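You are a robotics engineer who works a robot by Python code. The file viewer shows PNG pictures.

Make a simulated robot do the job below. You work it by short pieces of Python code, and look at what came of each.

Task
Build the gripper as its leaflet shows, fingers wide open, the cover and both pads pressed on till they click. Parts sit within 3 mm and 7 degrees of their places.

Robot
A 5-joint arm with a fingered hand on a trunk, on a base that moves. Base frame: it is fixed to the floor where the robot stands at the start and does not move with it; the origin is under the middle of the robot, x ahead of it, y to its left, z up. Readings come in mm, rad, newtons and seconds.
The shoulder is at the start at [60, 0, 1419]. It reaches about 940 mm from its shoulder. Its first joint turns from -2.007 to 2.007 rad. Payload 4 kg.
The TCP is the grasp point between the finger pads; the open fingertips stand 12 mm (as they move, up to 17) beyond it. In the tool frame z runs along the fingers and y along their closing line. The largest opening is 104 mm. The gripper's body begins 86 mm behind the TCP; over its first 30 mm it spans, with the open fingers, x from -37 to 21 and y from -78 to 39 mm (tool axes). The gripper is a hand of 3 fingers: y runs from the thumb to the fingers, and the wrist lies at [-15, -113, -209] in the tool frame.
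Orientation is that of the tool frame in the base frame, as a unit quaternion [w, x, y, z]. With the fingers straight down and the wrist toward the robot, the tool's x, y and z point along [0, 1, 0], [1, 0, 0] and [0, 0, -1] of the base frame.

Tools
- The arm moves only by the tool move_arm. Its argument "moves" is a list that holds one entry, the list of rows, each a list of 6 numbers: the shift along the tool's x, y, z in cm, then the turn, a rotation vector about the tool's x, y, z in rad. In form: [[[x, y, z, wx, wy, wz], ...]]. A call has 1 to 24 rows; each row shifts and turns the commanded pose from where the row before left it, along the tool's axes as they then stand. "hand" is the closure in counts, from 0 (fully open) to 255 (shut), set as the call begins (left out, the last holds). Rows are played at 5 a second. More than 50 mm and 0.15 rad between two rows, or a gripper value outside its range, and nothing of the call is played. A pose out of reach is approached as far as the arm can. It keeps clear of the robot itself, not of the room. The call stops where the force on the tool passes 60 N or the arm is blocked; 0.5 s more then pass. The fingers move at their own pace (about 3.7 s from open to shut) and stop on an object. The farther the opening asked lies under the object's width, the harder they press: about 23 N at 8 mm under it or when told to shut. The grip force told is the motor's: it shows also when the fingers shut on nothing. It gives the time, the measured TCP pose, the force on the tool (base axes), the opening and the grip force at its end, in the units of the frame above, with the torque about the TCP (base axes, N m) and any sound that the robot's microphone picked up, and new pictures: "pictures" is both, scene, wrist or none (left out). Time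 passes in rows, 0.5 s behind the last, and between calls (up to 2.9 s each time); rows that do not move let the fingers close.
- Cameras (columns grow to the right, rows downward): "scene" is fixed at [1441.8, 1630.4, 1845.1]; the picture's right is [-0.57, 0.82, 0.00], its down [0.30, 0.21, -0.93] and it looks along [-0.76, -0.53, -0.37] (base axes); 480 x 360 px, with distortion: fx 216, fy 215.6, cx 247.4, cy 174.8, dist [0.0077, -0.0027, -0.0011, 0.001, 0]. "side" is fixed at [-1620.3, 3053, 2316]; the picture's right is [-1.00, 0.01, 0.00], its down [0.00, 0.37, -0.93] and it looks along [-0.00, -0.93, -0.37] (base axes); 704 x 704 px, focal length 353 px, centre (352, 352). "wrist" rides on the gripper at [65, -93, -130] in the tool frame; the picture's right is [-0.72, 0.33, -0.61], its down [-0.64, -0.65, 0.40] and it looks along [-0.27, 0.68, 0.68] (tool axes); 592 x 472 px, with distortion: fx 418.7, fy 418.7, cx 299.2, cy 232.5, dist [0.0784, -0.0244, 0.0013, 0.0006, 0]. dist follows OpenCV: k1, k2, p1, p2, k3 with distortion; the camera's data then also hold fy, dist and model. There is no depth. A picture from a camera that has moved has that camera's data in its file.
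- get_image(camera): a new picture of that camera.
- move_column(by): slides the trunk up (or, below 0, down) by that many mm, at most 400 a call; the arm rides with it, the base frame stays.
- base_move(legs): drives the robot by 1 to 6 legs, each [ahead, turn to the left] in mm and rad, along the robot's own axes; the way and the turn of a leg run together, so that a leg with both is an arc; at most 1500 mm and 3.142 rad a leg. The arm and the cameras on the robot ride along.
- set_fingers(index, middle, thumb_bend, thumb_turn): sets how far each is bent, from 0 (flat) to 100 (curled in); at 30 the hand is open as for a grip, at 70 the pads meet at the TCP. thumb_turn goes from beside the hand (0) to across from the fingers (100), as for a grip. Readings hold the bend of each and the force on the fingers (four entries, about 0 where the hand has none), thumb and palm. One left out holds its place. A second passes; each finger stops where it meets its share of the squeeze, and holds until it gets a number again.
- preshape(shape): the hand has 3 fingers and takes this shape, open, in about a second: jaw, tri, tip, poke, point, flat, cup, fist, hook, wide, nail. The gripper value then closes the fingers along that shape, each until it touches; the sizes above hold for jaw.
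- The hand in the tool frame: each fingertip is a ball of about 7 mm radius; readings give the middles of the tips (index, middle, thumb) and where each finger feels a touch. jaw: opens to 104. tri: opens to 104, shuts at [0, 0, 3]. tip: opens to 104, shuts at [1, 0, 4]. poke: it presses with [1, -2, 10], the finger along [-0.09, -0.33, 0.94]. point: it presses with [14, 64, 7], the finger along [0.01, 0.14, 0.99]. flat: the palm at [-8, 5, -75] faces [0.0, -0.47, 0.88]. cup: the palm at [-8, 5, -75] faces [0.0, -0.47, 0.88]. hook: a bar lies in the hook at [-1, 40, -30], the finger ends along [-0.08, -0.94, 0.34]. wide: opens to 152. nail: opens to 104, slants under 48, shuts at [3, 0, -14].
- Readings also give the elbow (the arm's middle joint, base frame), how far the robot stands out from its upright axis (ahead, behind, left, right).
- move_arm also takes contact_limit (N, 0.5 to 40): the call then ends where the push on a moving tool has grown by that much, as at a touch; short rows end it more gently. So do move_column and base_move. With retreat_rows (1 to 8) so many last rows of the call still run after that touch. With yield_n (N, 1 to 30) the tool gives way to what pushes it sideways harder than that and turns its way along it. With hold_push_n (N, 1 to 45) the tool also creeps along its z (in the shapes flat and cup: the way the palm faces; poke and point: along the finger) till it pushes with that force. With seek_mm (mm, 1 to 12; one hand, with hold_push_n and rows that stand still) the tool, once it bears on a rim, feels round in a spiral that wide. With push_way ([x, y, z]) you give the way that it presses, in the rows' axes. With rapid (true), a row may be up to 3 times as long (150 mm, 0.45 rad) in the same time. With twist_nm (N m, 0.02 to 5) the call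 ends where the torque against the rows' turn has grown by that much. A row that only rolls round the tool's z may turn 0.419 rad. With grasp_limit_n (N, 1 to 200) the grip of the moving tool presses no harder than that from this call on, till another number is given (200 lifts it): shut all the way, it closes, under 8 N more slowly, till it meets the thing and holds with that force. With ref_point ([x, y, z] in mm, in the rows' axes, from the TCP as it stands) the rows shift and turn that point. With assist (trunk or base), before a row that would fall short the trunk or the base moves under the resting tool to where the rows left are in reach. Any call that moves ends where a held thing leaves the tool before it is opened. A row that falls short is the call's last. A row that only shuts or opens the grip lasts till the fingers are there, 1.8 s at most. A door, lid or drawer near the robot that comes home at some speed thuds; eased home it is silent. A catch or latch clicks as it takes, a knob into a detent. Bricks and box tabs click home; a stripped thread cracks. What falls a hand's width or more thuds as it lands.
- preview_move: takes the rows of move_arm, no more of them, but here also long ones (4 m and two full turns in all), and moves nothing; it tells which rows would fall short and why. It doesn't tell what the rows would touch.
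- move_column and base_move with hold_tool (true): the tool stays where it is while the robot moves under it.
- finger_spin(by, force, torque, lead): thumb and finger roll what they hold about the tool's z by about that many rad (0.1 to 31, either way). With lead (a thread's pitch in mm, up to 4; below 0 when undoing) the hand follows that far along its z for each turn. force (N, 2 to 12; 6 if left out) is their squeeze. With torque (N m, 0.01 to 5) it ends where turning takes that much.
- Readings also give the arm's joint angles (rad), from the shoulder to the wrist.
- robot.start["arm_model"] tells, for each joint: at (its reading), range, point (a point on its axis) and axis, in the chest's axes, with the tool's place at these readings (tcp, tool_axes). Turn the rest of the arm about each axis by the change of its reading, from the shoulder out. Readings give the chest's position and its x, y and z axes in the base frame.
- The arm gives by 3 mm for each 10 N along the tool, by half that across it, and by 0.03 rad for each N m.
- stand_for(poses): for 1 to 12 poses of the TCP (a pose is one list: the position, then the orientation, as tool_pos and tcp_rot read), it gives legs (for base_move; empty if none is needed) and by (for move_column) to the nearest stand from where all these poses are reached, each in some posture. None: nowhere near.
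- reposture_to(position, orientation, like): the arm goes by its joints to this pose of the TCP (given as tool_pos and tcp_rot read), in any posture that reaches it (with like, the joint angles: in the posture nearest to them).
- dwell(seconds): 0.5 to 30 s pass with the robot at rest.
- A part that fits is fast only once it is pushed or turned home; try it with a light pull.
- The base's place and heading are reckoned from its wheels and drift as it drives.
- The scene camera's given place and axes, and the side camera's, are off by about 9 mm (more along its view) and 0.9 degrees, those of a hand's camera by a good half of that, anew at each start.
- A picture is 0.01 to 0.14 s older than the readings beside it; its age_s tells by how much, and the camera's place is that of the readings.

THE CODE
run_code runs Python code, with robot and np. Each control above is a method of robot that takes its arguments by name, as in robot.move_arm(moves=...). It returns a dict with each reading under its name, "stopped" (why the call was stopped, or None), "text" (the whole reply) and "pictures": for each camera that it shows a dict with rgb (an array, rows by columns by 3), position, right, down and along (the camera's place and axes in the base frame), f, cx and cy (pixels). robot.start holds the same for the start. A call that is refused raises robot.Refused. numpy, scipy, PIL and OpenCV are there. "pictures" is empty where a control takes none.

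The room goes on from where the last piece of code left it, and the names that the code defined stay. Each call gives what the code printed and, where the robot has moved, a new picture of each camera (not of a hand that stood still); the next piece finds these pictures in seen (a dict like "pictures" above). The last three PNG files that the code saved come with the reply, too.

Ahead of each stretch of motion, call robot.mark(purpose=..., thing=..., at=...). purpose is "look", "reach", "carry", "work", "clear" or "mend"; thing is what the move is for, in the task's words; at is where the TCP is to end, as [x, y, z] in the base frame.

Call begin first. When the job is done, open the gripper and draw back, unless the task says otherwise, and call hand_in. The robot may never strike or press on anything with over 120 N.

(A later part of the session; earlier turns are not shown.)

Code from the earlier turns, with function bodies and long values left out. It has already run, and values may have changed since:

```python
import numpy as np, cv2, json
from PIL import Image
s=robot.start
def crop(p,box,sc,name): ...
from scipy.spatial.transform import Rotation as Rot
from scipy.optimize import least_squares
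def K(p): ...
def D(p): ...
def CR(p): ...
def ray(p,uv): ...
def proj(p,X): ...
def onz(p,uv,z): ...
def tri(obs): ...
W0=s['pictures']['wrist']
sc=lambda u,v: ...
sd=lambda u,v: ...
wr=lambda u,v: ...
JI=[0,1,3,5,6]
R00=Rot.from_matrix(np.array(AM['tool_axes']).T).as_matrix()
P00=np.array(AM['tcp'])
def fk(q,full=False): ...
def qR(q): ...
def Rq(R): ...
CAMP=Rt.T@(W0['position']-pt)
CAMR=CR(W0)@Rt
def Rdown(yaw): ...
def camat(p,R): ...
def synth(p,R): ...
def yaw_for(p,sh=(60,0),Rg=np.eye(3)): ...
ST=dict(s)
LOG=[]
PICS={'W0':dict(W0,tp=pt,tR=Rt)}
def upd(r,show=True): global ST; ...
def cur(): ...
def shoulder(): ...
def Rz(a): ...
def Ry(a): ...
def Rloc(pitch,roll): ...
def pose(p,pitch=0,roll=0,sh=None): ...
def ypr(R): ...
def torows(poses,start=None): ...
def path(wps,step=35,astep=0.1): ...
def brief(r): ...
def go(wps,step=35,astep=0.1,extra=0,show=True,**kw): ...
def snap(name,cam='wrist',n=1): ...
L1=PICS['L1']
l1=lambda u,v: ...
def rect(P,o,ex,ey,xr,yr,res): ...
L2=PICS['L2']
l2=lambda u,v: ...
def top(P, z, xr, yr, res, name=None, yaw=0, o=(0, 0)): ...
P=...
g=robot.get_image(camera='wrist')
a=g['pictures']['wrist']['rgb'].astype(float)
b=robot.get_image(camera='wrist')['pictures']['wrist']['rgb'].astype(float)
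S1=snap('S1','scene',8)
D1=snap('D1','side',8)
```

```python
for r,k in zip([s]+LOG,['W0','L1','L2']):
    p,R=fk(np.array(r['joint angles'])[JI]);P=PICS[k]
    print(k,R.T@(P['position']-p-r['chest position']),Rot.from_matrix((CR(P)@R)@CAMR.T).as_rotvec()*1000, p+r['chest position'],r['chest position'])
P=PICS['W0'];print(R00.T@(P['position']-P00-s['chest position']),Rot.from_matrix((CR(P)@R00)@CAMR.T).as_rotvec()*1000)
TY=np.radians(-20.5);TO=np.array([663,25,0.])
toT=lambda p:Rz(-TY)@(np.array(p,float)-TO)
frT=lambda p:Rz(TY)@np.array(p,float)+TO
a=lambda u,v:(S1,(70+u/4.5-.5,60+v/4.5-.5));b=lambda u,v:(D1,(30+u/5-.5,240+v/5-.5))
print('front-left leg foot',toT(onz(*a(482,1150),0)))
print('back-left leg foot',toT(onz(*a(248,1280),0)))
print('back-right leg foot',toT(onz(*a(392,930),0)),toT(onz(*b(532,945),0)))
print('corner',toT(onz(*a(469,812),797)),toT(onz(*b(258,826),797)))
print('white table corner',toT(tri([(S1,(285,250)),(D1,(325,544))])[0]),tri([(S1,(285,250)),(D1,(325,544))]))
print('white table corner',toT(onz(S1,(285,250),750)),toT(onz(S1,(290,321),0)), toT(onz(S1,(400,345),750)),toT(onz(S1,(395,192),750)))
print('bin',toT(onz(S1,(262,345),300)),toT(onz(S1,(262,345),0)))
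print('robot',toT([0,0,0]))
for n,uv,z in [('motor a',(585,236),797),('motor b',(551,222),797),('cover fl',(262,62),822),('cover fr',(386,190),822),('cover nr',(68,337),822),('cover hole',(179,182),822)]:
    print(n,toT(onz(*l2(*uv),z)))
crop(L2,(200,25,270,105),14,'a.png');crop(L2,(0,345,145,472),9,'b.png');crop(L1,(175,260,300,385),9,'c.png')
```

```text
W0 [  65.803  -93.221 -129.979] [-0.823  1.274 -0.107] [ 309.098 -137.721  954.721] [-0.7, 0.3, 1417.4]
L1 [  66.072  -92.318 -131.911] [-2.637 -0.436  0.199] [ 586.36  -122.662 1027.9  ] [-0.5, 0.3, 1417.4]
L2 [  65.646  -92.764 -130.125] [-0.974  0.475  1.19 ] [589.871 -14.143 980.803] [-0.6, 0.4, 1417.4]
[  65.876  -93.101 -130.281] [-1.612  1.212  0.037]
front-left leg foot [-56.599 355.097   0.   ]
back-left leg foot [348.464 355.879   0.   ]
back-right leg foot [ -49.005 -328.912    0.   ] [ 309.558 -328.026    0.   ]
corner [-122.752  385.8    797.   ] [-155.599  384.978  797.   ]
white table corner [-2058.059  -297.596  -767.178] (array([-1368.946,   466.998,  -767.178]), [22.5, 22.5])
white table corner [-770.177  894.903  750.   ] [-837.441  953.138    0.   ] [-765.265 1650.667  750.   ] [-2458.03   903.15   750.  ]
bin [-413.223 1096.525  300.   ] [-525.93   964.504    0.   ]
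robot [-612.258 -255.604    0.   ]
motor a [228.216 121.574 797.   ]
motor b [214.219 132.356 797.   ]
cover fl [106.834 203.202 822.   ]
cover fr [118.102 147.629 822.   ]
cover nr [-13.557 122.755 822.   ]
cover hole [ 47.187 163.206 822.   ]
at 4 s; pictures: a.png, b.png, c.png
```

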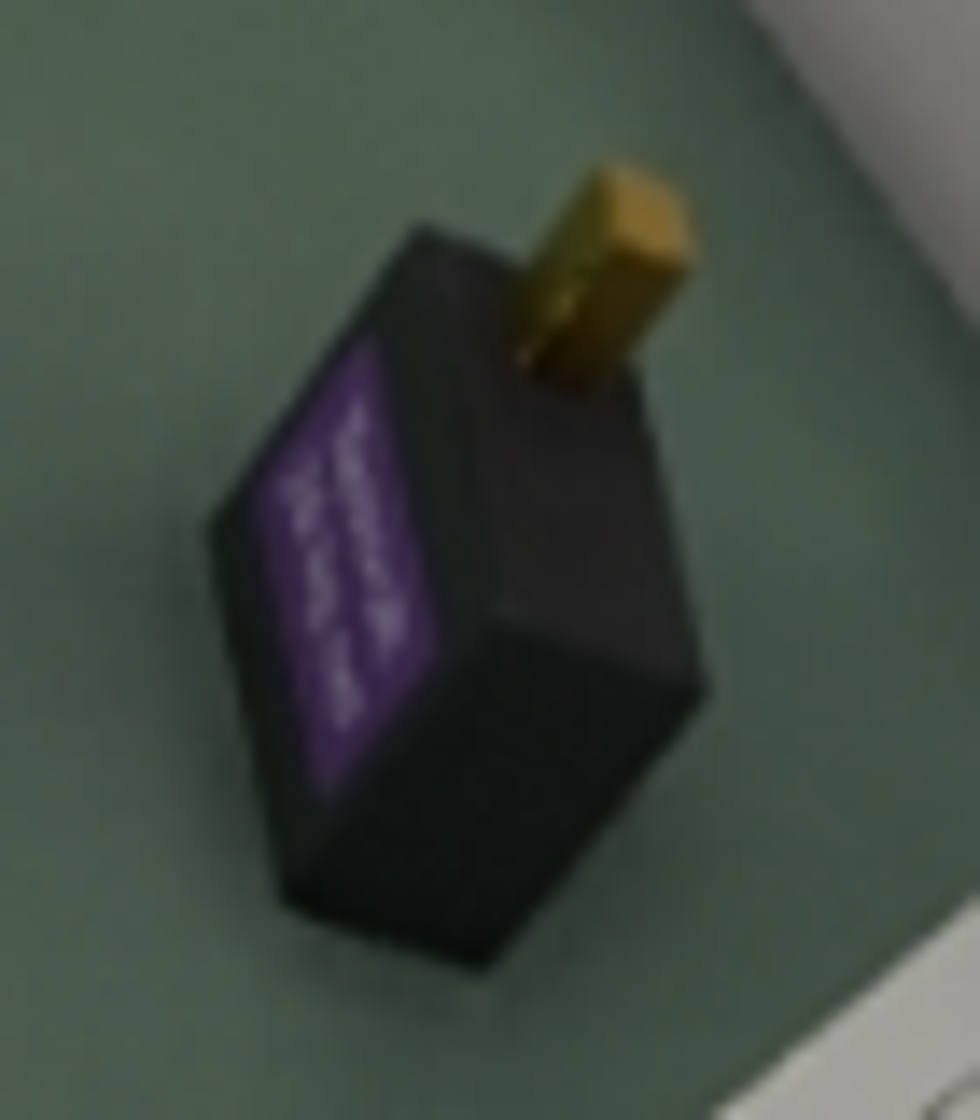

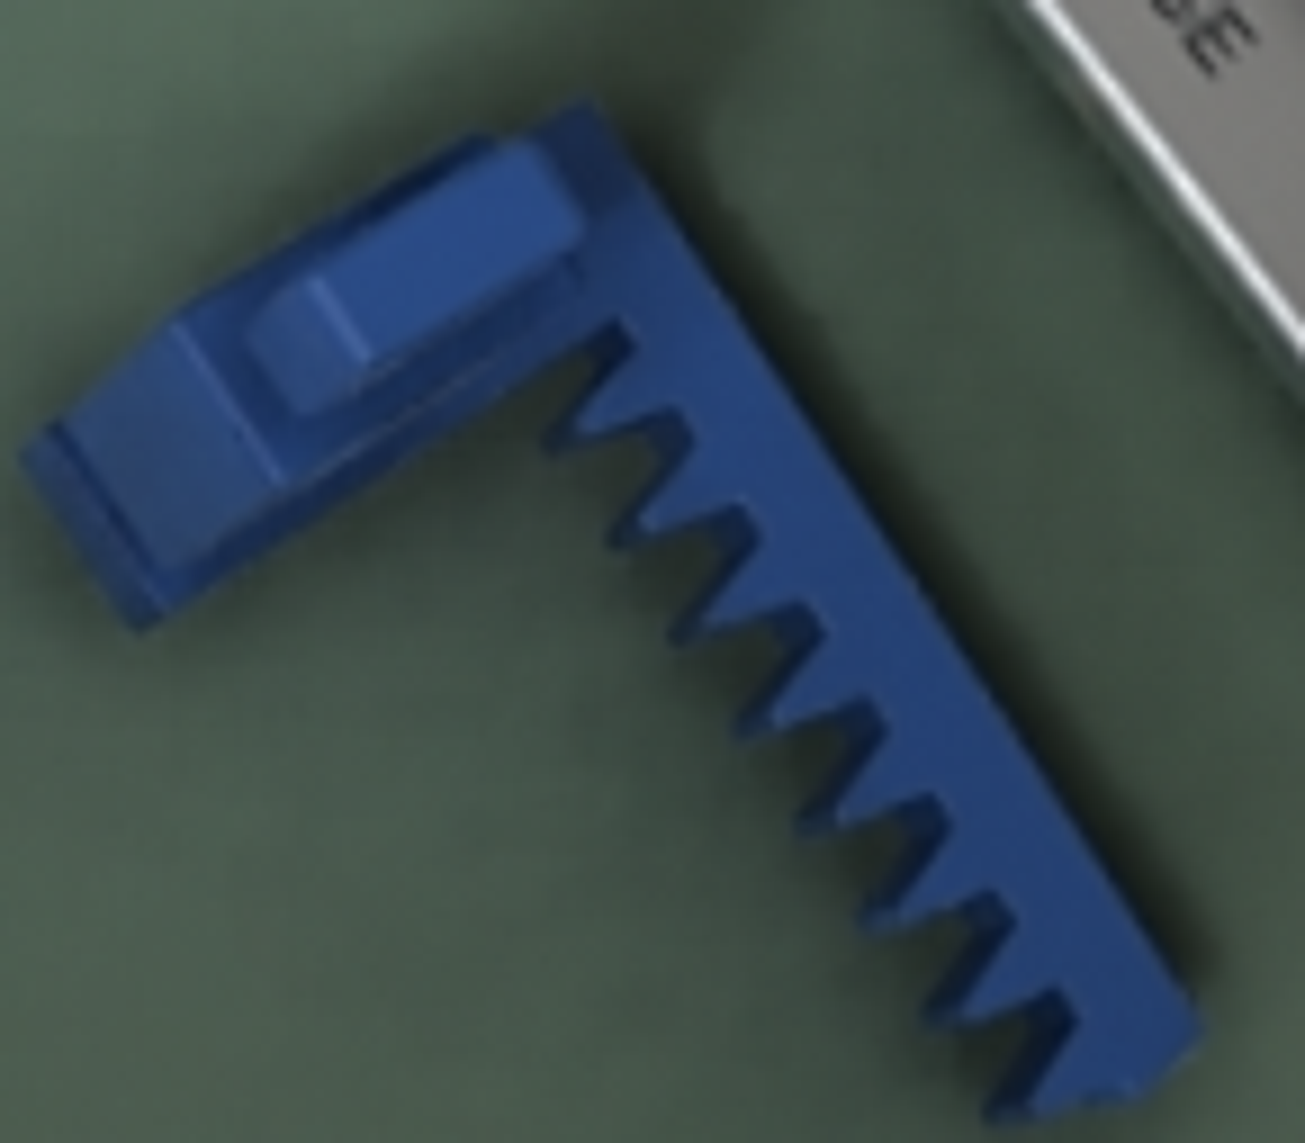

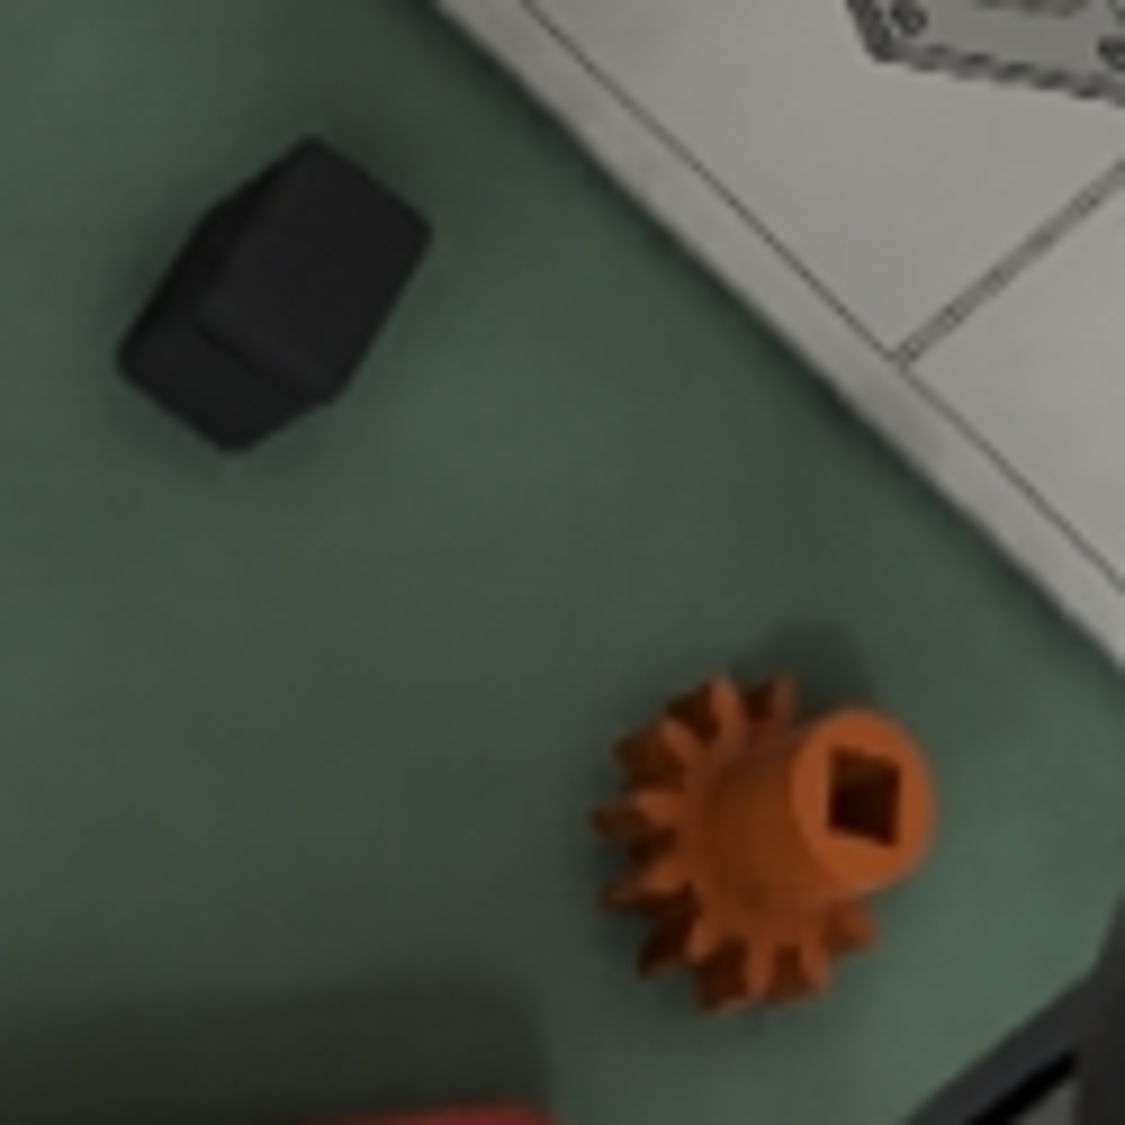

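```python
ZT=797.
m=lambda u,v:(200+u/14-.5,25+v/14-.5)
obs=[((-1,-1,0),m(283,908)),((1,-1,0),m(487,978)),((-1,1,0),m(205,530)),((-1,1,1),m(420,222)),((1,-1,1),m(712,690)),((-1,-1,1),m(495,618))]
def f(x):
    return np.concatenate([proj(L2,frT(Rz(x[2])@(np.array(c)*[x[3]/2,x[4]/2,x[5]])+[x[0],x[1],ZT]))[0]-uv for c,uv in obs])
r=least_squares(f,[235,141,-.6,17,36,36]);print(r.x,np.degrees(r.x[2]),r.fun)
m=lambda u,v:(175+u/9-.5,260+v/9-.5)
c=[toT(onz(L1,m(*uv),826)) for uv in [(833,744),(903,765),(897,848),(826,828)]];print(np.array(c))
print([np.degrees(np.arctan2(*(c[(i+1)%4]-c[i])[1::-1])) for i in range(4)])
c=[toT(onz(L1,m(*uv),818)) for uv in [(310,133),(436,227),(328,407),(195,320)]];print(np.array(c))
print([np.degrees(np.arctan2(*(c[(i+1)%4]-c[i])[1::-1])) for i in range(4)])
crop(S1,(200,230,340,360),7,'a.png');crop(W0,(160,180,220,235),16,'b.png')
im=top(L1,826,(-30,30),(-30,30),14,'c.png',yaw=TY,o=(660,-238))
```

```text
[231.307 142.887  -0.57   19.317  39.041  35.139] -32.65479353598842 [-0.19  -0.031 -0.063 -0.066  0.082 -0.037 -0.217  0.067 -0.054  0.359  0.428 -0.29 ]
[[  91.829 -240.961  826.   ]
 [  95.846 -249.112  826.   ]
 [  88.067 -253.193  826.   ]
 [  84.016 -245.058  826.   ]]
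[np.float64(-63.76348267465247), np.float64(-152.31584248631015), np.float64(116.47319439138035), np.float64(27.672171696478312)]
[[ 107.228 -157.51   818.   ]
 [ 109.498 -174.442  818.   ]
 [  84.976 -177.244  818.   ]
 [  81.986 -160.906  818.   ]]
[np.float64(-82.36549961917144), np.float64(-173.4830532340904), np.float64(100.37310643060418), np.float64(7.66266550817632)]
at 4 s; pictures: a.png, b.png, c.png
```

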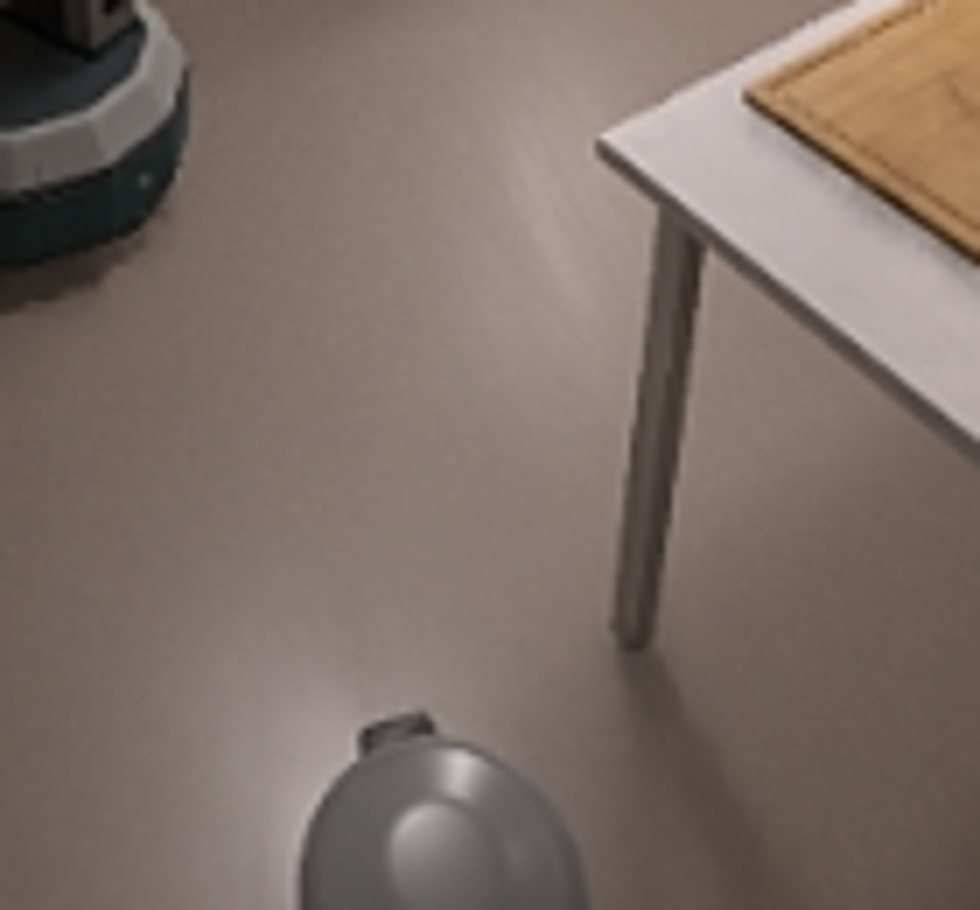

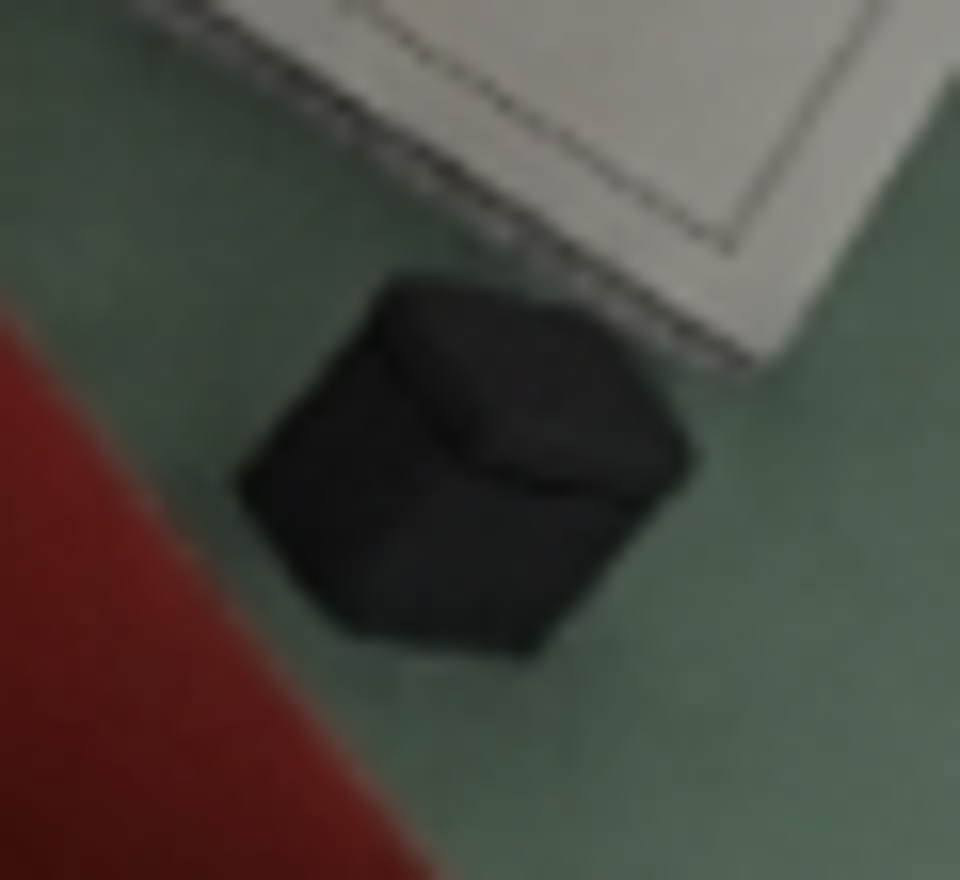

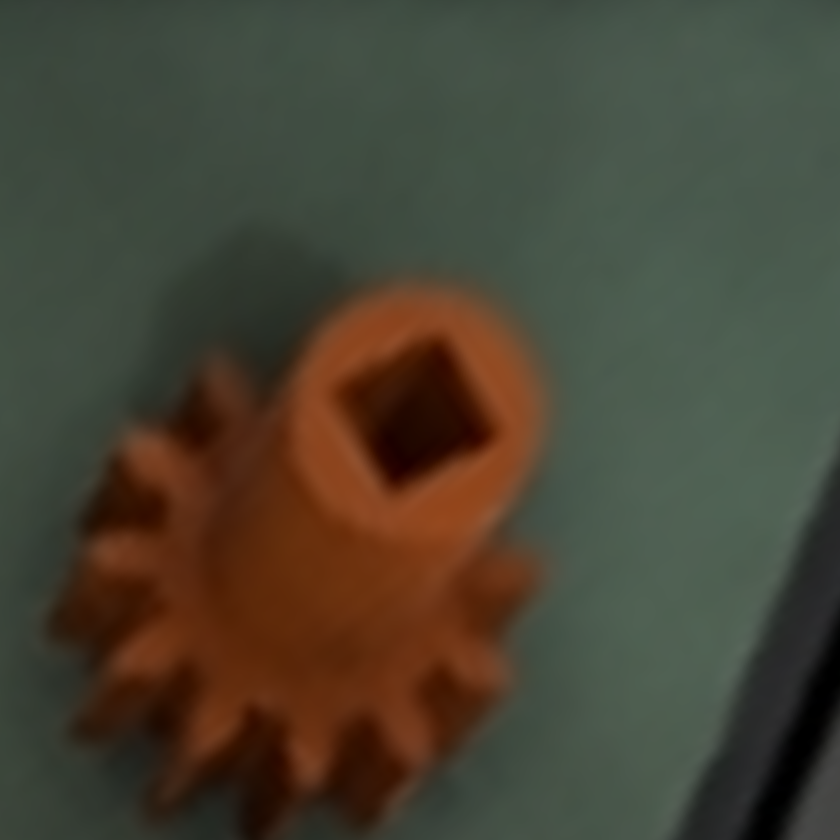

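```python
print('pedal',toT(onz(S1,(256,333),20)),'door',toT(onz(S1,(180,216),0)))
MOT=frT([231.3,142.9,ZT])
b0=toT([0.3,-1.6,0]);tg=np.array([-478,470,0.]);d=tg-b0
h=np.arctan2(d[1],d[0])+TY;print(np.degrees(h),np.linalg.norm(d))
robot.mark(purpose='reach',thing='motor',at=[float(MOT[0]),float(MOT[1]),826])
r=upd(robot.base_move(legs=[[0,float(h-0.004)]],hold_tool=True));brief(r)
P=snap('L3',n=4)
```

```text
pedal [-532.656  877.488   20.   ] door [ -598.152 -1190.363     0.   ]
59.10091048291514 739.1387541770462
t: 6.2
tool_pos: [589.3, -8.9, 981.0]
tcp_rot: [0.004, 0.727, 0.686, -0.001]
ft_force: [-0.3, 0.1, -0.6]
wrist_torque: [-0.01, 0.04, 0.0]
grip_width: 104.0
grasp_force: 0.1
shape: jaw
bend: [30.0, 30.0, 30.0, 97.0]
finger forces: [0.1, 0.0, 0.1, 0.0, 0.0, 0.0]
fingertips: [[6.0, 58.6, 2.9], [-11.7, 59.3, 3.6], [0.2, -58.6, 1.7]]
joint angles: [0.262, 1.119, 0.0, 1.857, 0.0, -0.487, -0.012]
elbow: [378.3, -8.6, 1531.5]
trunk travel left (down, up): [-932.0, 58.0]
robot x, y, heading: [0.1, 0.3, 0.194]
stands out: [650.0, 286.0, 326.0, 326.0]
chest position: [-0.7, 0.4, 1417.4]
chest axes: [[0.9809, 0.1943, -0.0001], [-0.1943, 0.9809, -0.0001], [0.0, 0.0001, 1.0]]
cut short: leg 1
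t 6.2 pos [589.3  -8.9 981. ] ypr [-3.844 -0.257 -0.654] F [-0.3, 0.1, -0.6] T [-0.01, 0.04, 0.0] w 104.0 g 0.1 stop None
at 6 s; pictures: scene, wrist, side
```

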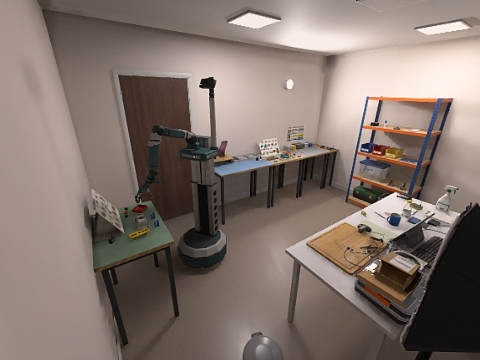

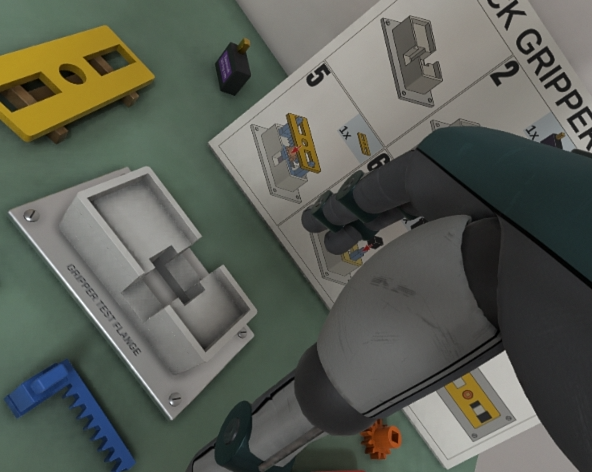

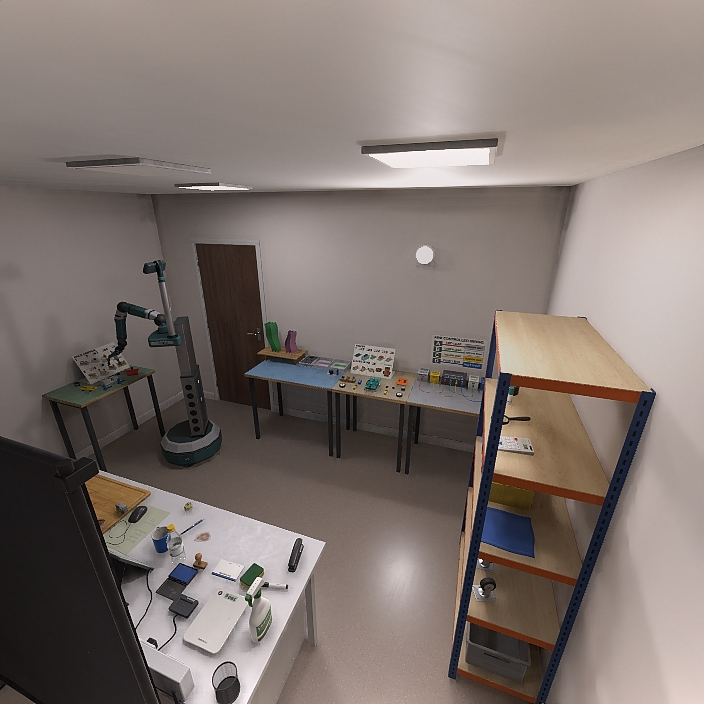

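```python
def base(): return np.array(ST['robot x, y, heading'],float)
r=upd(robot.base_move(legs=[[0,float(h-base()[2])],[735,0]]));brief(r)
print(toT([*base()[:2],0]),np.degrees(base()[2]-TY))
S2=snap('S2','scene',4);crop(S2,(70,60,360,360),3.5,'a.png')
```

```text
t: 12.5
tool_pos: [762.5, 1082.7, 981.7]
tcp_rot: [0.004, 0.372, 0.928, 0.001]
ft_force: [0.2, 0.1, -0.5]
wrist_torque: [0.0, -0.01, 0.0]
grip_width: 104.0
grasp_force: 0.1
shape: jaw
bend: [30.0, 30.0, 30.0, 97.0]
finger forces: [0.1, 0.0, 0.0, 0.0, 0.0, 0.0]
fingertips: [[6.0, 58.6, 2.9], [-11.7, 59.3, 3.6], [0.2, -58.6, 1.7]]
joint angles: [0.262, 1.119, 0.0, 1.857, 0.0, -0.487, -0.012]
elbow: [628.0, 923.8, 1533.9]
trunk travel left (down, up): [-932.0, 58.0]
robot x, y, heading: [372.0, 637.8, 1.06]
stands out: [650.0, 286.0, 326.0, 326.0]
chest position: [373.0, 640.4, 1419.2]
chest axes: [[0.4899, 0.8718, 0.0004], [-0.8718, 0.4899, 0.0], [-0.0002, -0.0003, 1.0]]
t 12.5 pos [ 762.5 1082.7  981.7] ypr [45.812 -0.279 -0.629] F [0.2, 0.1, -0.5] T [0.0, -0.01, 0.0] w 104.0 g 0.1 stop None
[-487.179  472.082    0.   ] 81.23352628386726
at 12 s; pictures: scene, wrist, side, a.png
```

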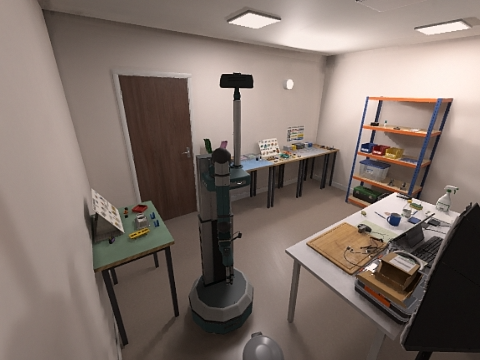

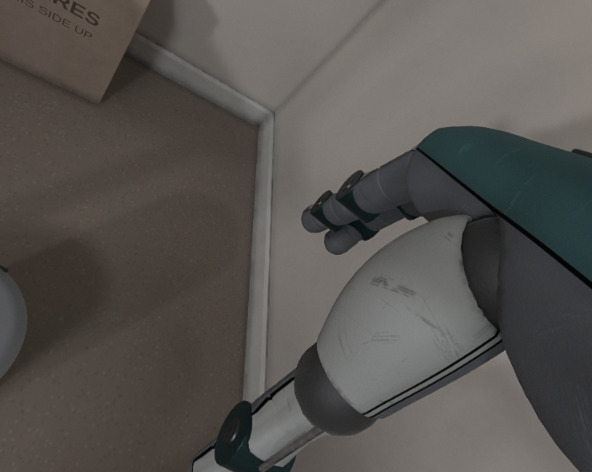

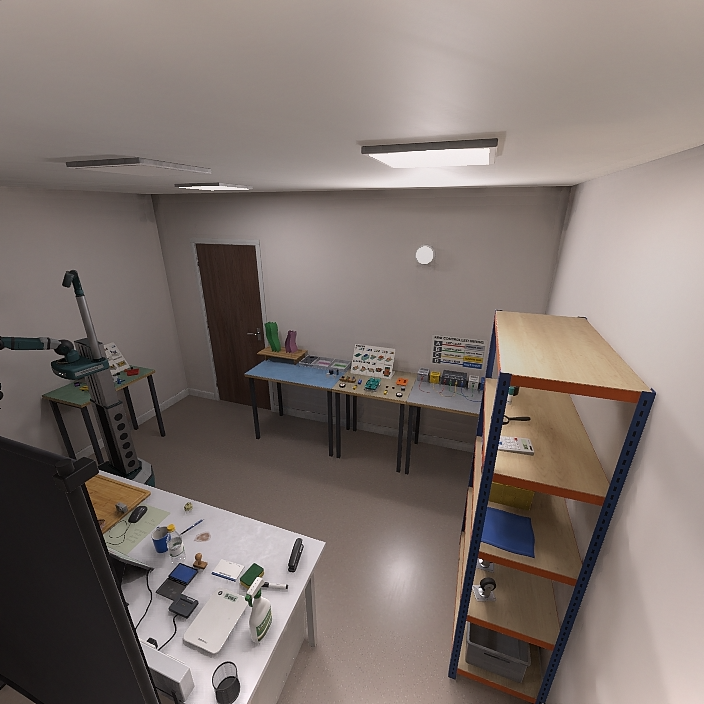

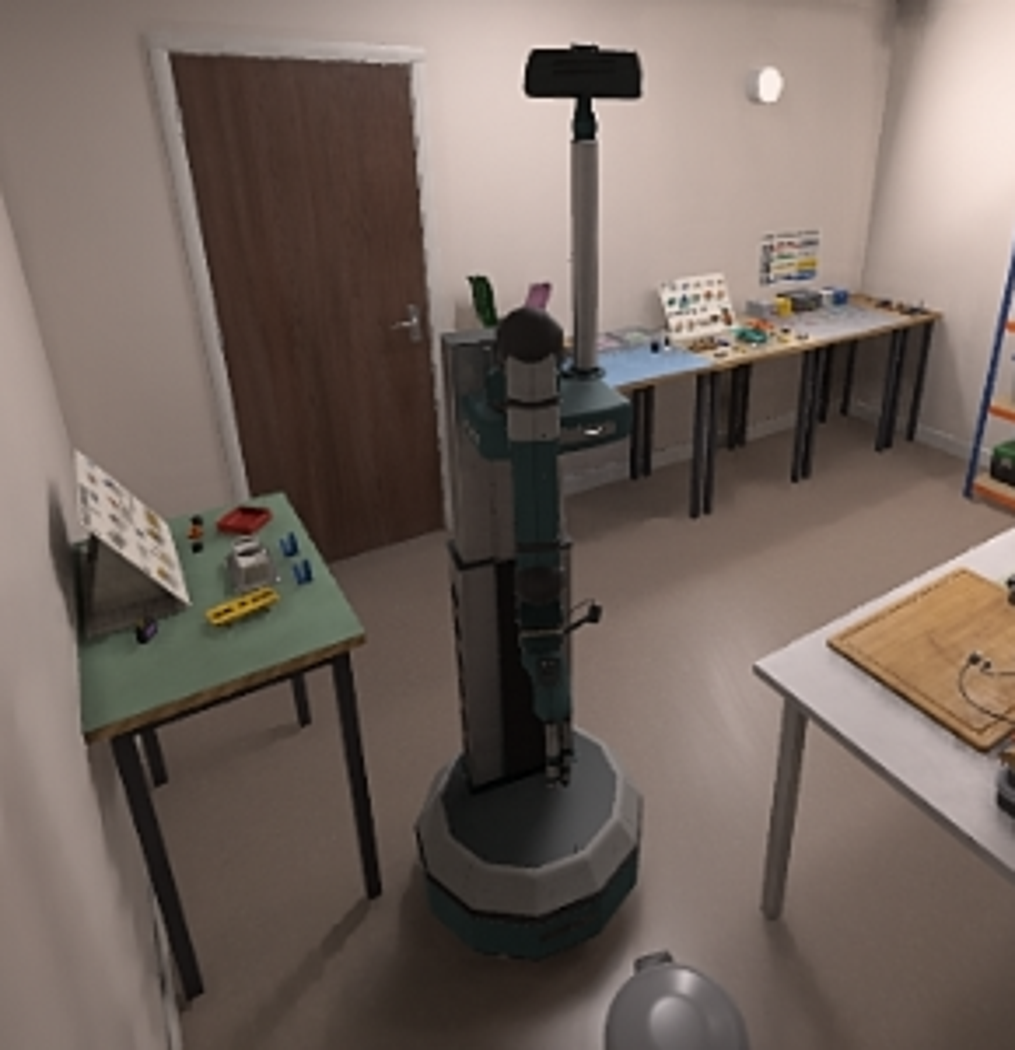

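```python
snap('H_jaw',n=4)
r=upd(robot.base_move(legs=[[0,-0.55]]),False);brief(r)
r=upd(robot.move_column(by=-310,hold_tool=True),False);brief(r)
r=upd(robot.preshape(shape='tip'))
snap('H_tip',n=4)
sh=shoulder();print(toT(sh),np.linalg.norm((MOT-sh)[:2]))
def polar(az,r,z):
    sh=shoulder();return (sh[0]+r*np.cos(az),sh[1]+r*np.sin(az),z)
def azr(p):
    d=np.array(p[:2])-shoulder()[:2];return np.arctan2(d[1],d[0]),np.linalg.norm(d)
print(azr(cur()[0]),azr(MOT))
```

```text
t 14.5 pos [938.9 810.9 981.1] ypr [13.748 -0.283 -0.594] F [0.5, 0.4, -0.1] T [-0.02, 0.03, 0.01] w 104.0 g 0.0 stop None
t 19.6 pos [938.5 810.3 982.7] ypr [13.696 -0.264 -0.86 ] F [-1.1, 0.4, 0.2] T [0.03, 0.01, -0.01] w 104.0 g 0.0 stop None
t: 20.4
tool_pos: [937.6, 808.9, 980.4]
tcp_rot: [0.005, 0.613, 0.79, -0.001]
ft_force: [-0.3, 0.4, -0.2]
wrist_torque: [-0.02, 0.03, 0.02]
grip_width: 98.4
grasp_force: 0.0
shape: tip
bend: [31.0, 92.0, 30.0, 97.0]
finger forces: [0.0, 0.1, 0.0, 0.1, 0.0, 0.0]
fingertips: [[0.0, 58.2, 1.3], [-8.7, -3.7, -45.1], [0.2, -58.6, 1.7]]
joint angles: [0.264, 0.328, 0.0, 2.049, 0.0, 0.112, -0.012]
elbow: [563.0, 704.0, 1419.3]
trunk travel left (down, up): [-622.0, 368.0]
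robot x, y, heading: [372.3, 640.0, 0.505]
stands out: [643.0, 286.0, 326.0, 326.0]
chest position: [372.0, 640.4, 1110.6]
chest axes: [[0.8758, 0.4827, 0.0], [-0.4827, 0.8758, 0.0], [0.0, 0.0, 1.0]]
[-449.012  520.048 1110.6  ] 777.8591393675649
(np.float64(0.2655529615099991), np.float64(531.6890145075408)) (np.float64(-0.8639890155786275), np.float64(777.8591393675649))
at 21 s; pictures: scene, wrist, side
```

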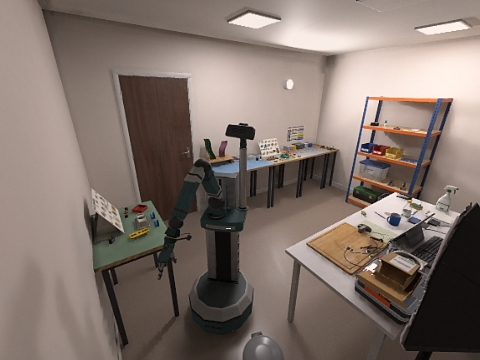

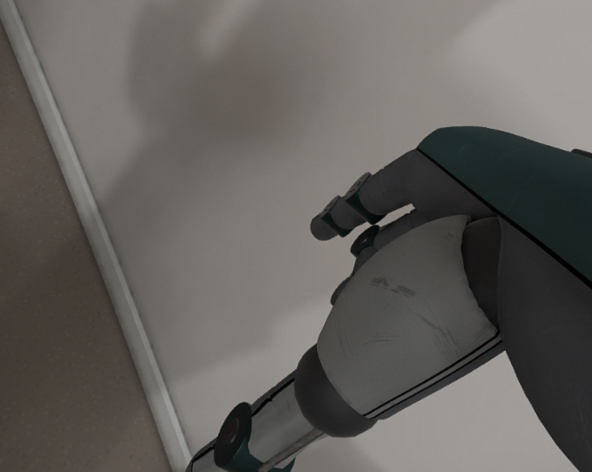

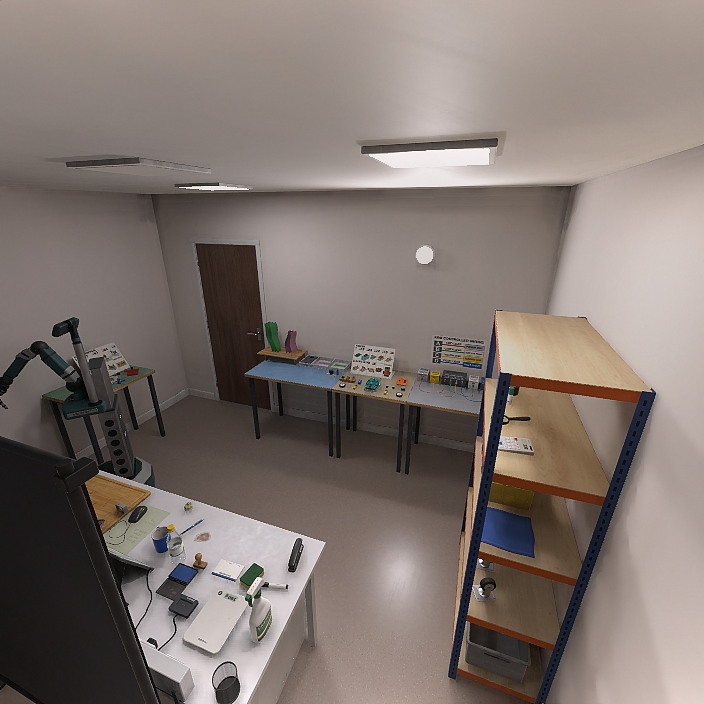

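```python
PAIRS=[]
def campose():
    P=robot.get_image(camera='wrist')['pictures']['wrist'];return np.array(P['position'],float),Rot.from_matrix(CR(P)).as_matrix()
for P in PICS.values():
    if P['rgb'].shape[0]==472: PAIRS.append((P['tR'].T@(P['position']-P['tp']),CR(P)@P['tR']))
def mount():
    global CAMP,CAMR
    CAMP=np.mean([a for a,b in PAIRS],0);CAMR=Rot.from_matrix([b for a,b in PAIRS]).mean().as_matrix()
mount();print(CAMP,np.std([a for a,b in PAIRS],0))
def raw(): return np.array(ST['tool_pos'],float),qR(ST['tcp_rot'])
def cur():
    c,C=campose();R=C.T@CAMR;return c-R@CAMP,R
def upd(r,show=True):
    global ST
    ST=dict(ST,**r); c,C=campose();p,R=raw();PAIRS.append((R.T@(c-p),C@R))
    LOG.append(dict({k:v for k,v in r.items() if k!='pictures'},cam=(c,C)))
    if show: print(r['text'])
    else:
        for l in r['text'].split('\n'):
            if l.split(':')[0] not in list(s.keys())+["joints allow a turn about the tool's z of"]: print('  ',l)
    return r
STAND=2
for k,v in [('W0',0),('L1',0),('L2',0),('L3',1)]: PICS[k]['stand']=v
def snap(name,cam='wrist',n=4):
    ps=[robot.get_image(camera=cam)['pictures'][cam] for i in range(n)]
    P=dict(ps[-1]); P['rgb']=np.mean([x['rgb'] for x in ps],0).round().astype(np.uint8)
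    P['tp'],P['tR']=cur();P['stand']=STAND;P['tips']=np.array(ST['fingertips']); PICS[name]=P; return P
def brief(r):
    p,R=cur();y=np.degrees(ypr(R));y[0]-=np.degrees(TY)
    print('t',r.get('t'),'pos',p,'T',toT(p),'ypr(T)',y,'F',r.get('ft_force'),'Tq',r.get('wrist_torque'),'w',r.get('grip_width'),'g',r.get('grasp_force'),'tips',r.get('fingertips'),'ff',r.get('finger forces'),'stop',r.get('stopped'))
tg=polar(-0.88,630,920);print(tg)
go([(*polar(-0.3,540,965),0,0),(*tg,0,0)],step=42,hand=135,show=False)
P=snap('M1'); crop(P,(0,0,592,472),2.5,'a.png')
```

```text
[  65.543  -93.047 -129.792] [0.78  1.251 0.89 ]
(np.float64(825.9532208451055), np.float64(183.79650629364932), 920)
t 26.6 pos [824.665 186.313 919.034] T [ 94.934 207.714 919.034] ypr(T) [-31.338   0.027  -0.097] F [0.1, -0.8, 0.0] Tq [0.0, -0.03, -0.01] w 46.6 g 0.0 tips [[0.0, 30.4, 3.6], [-9.5, -4.6, -46.5], [-0.1, -32.6, 2.7]] ff [0.0, 0.0, 0.0, 0.0, 0.0, 0.0] stop None
at 27 s; pictures: scene, wrist, side, a.png
```

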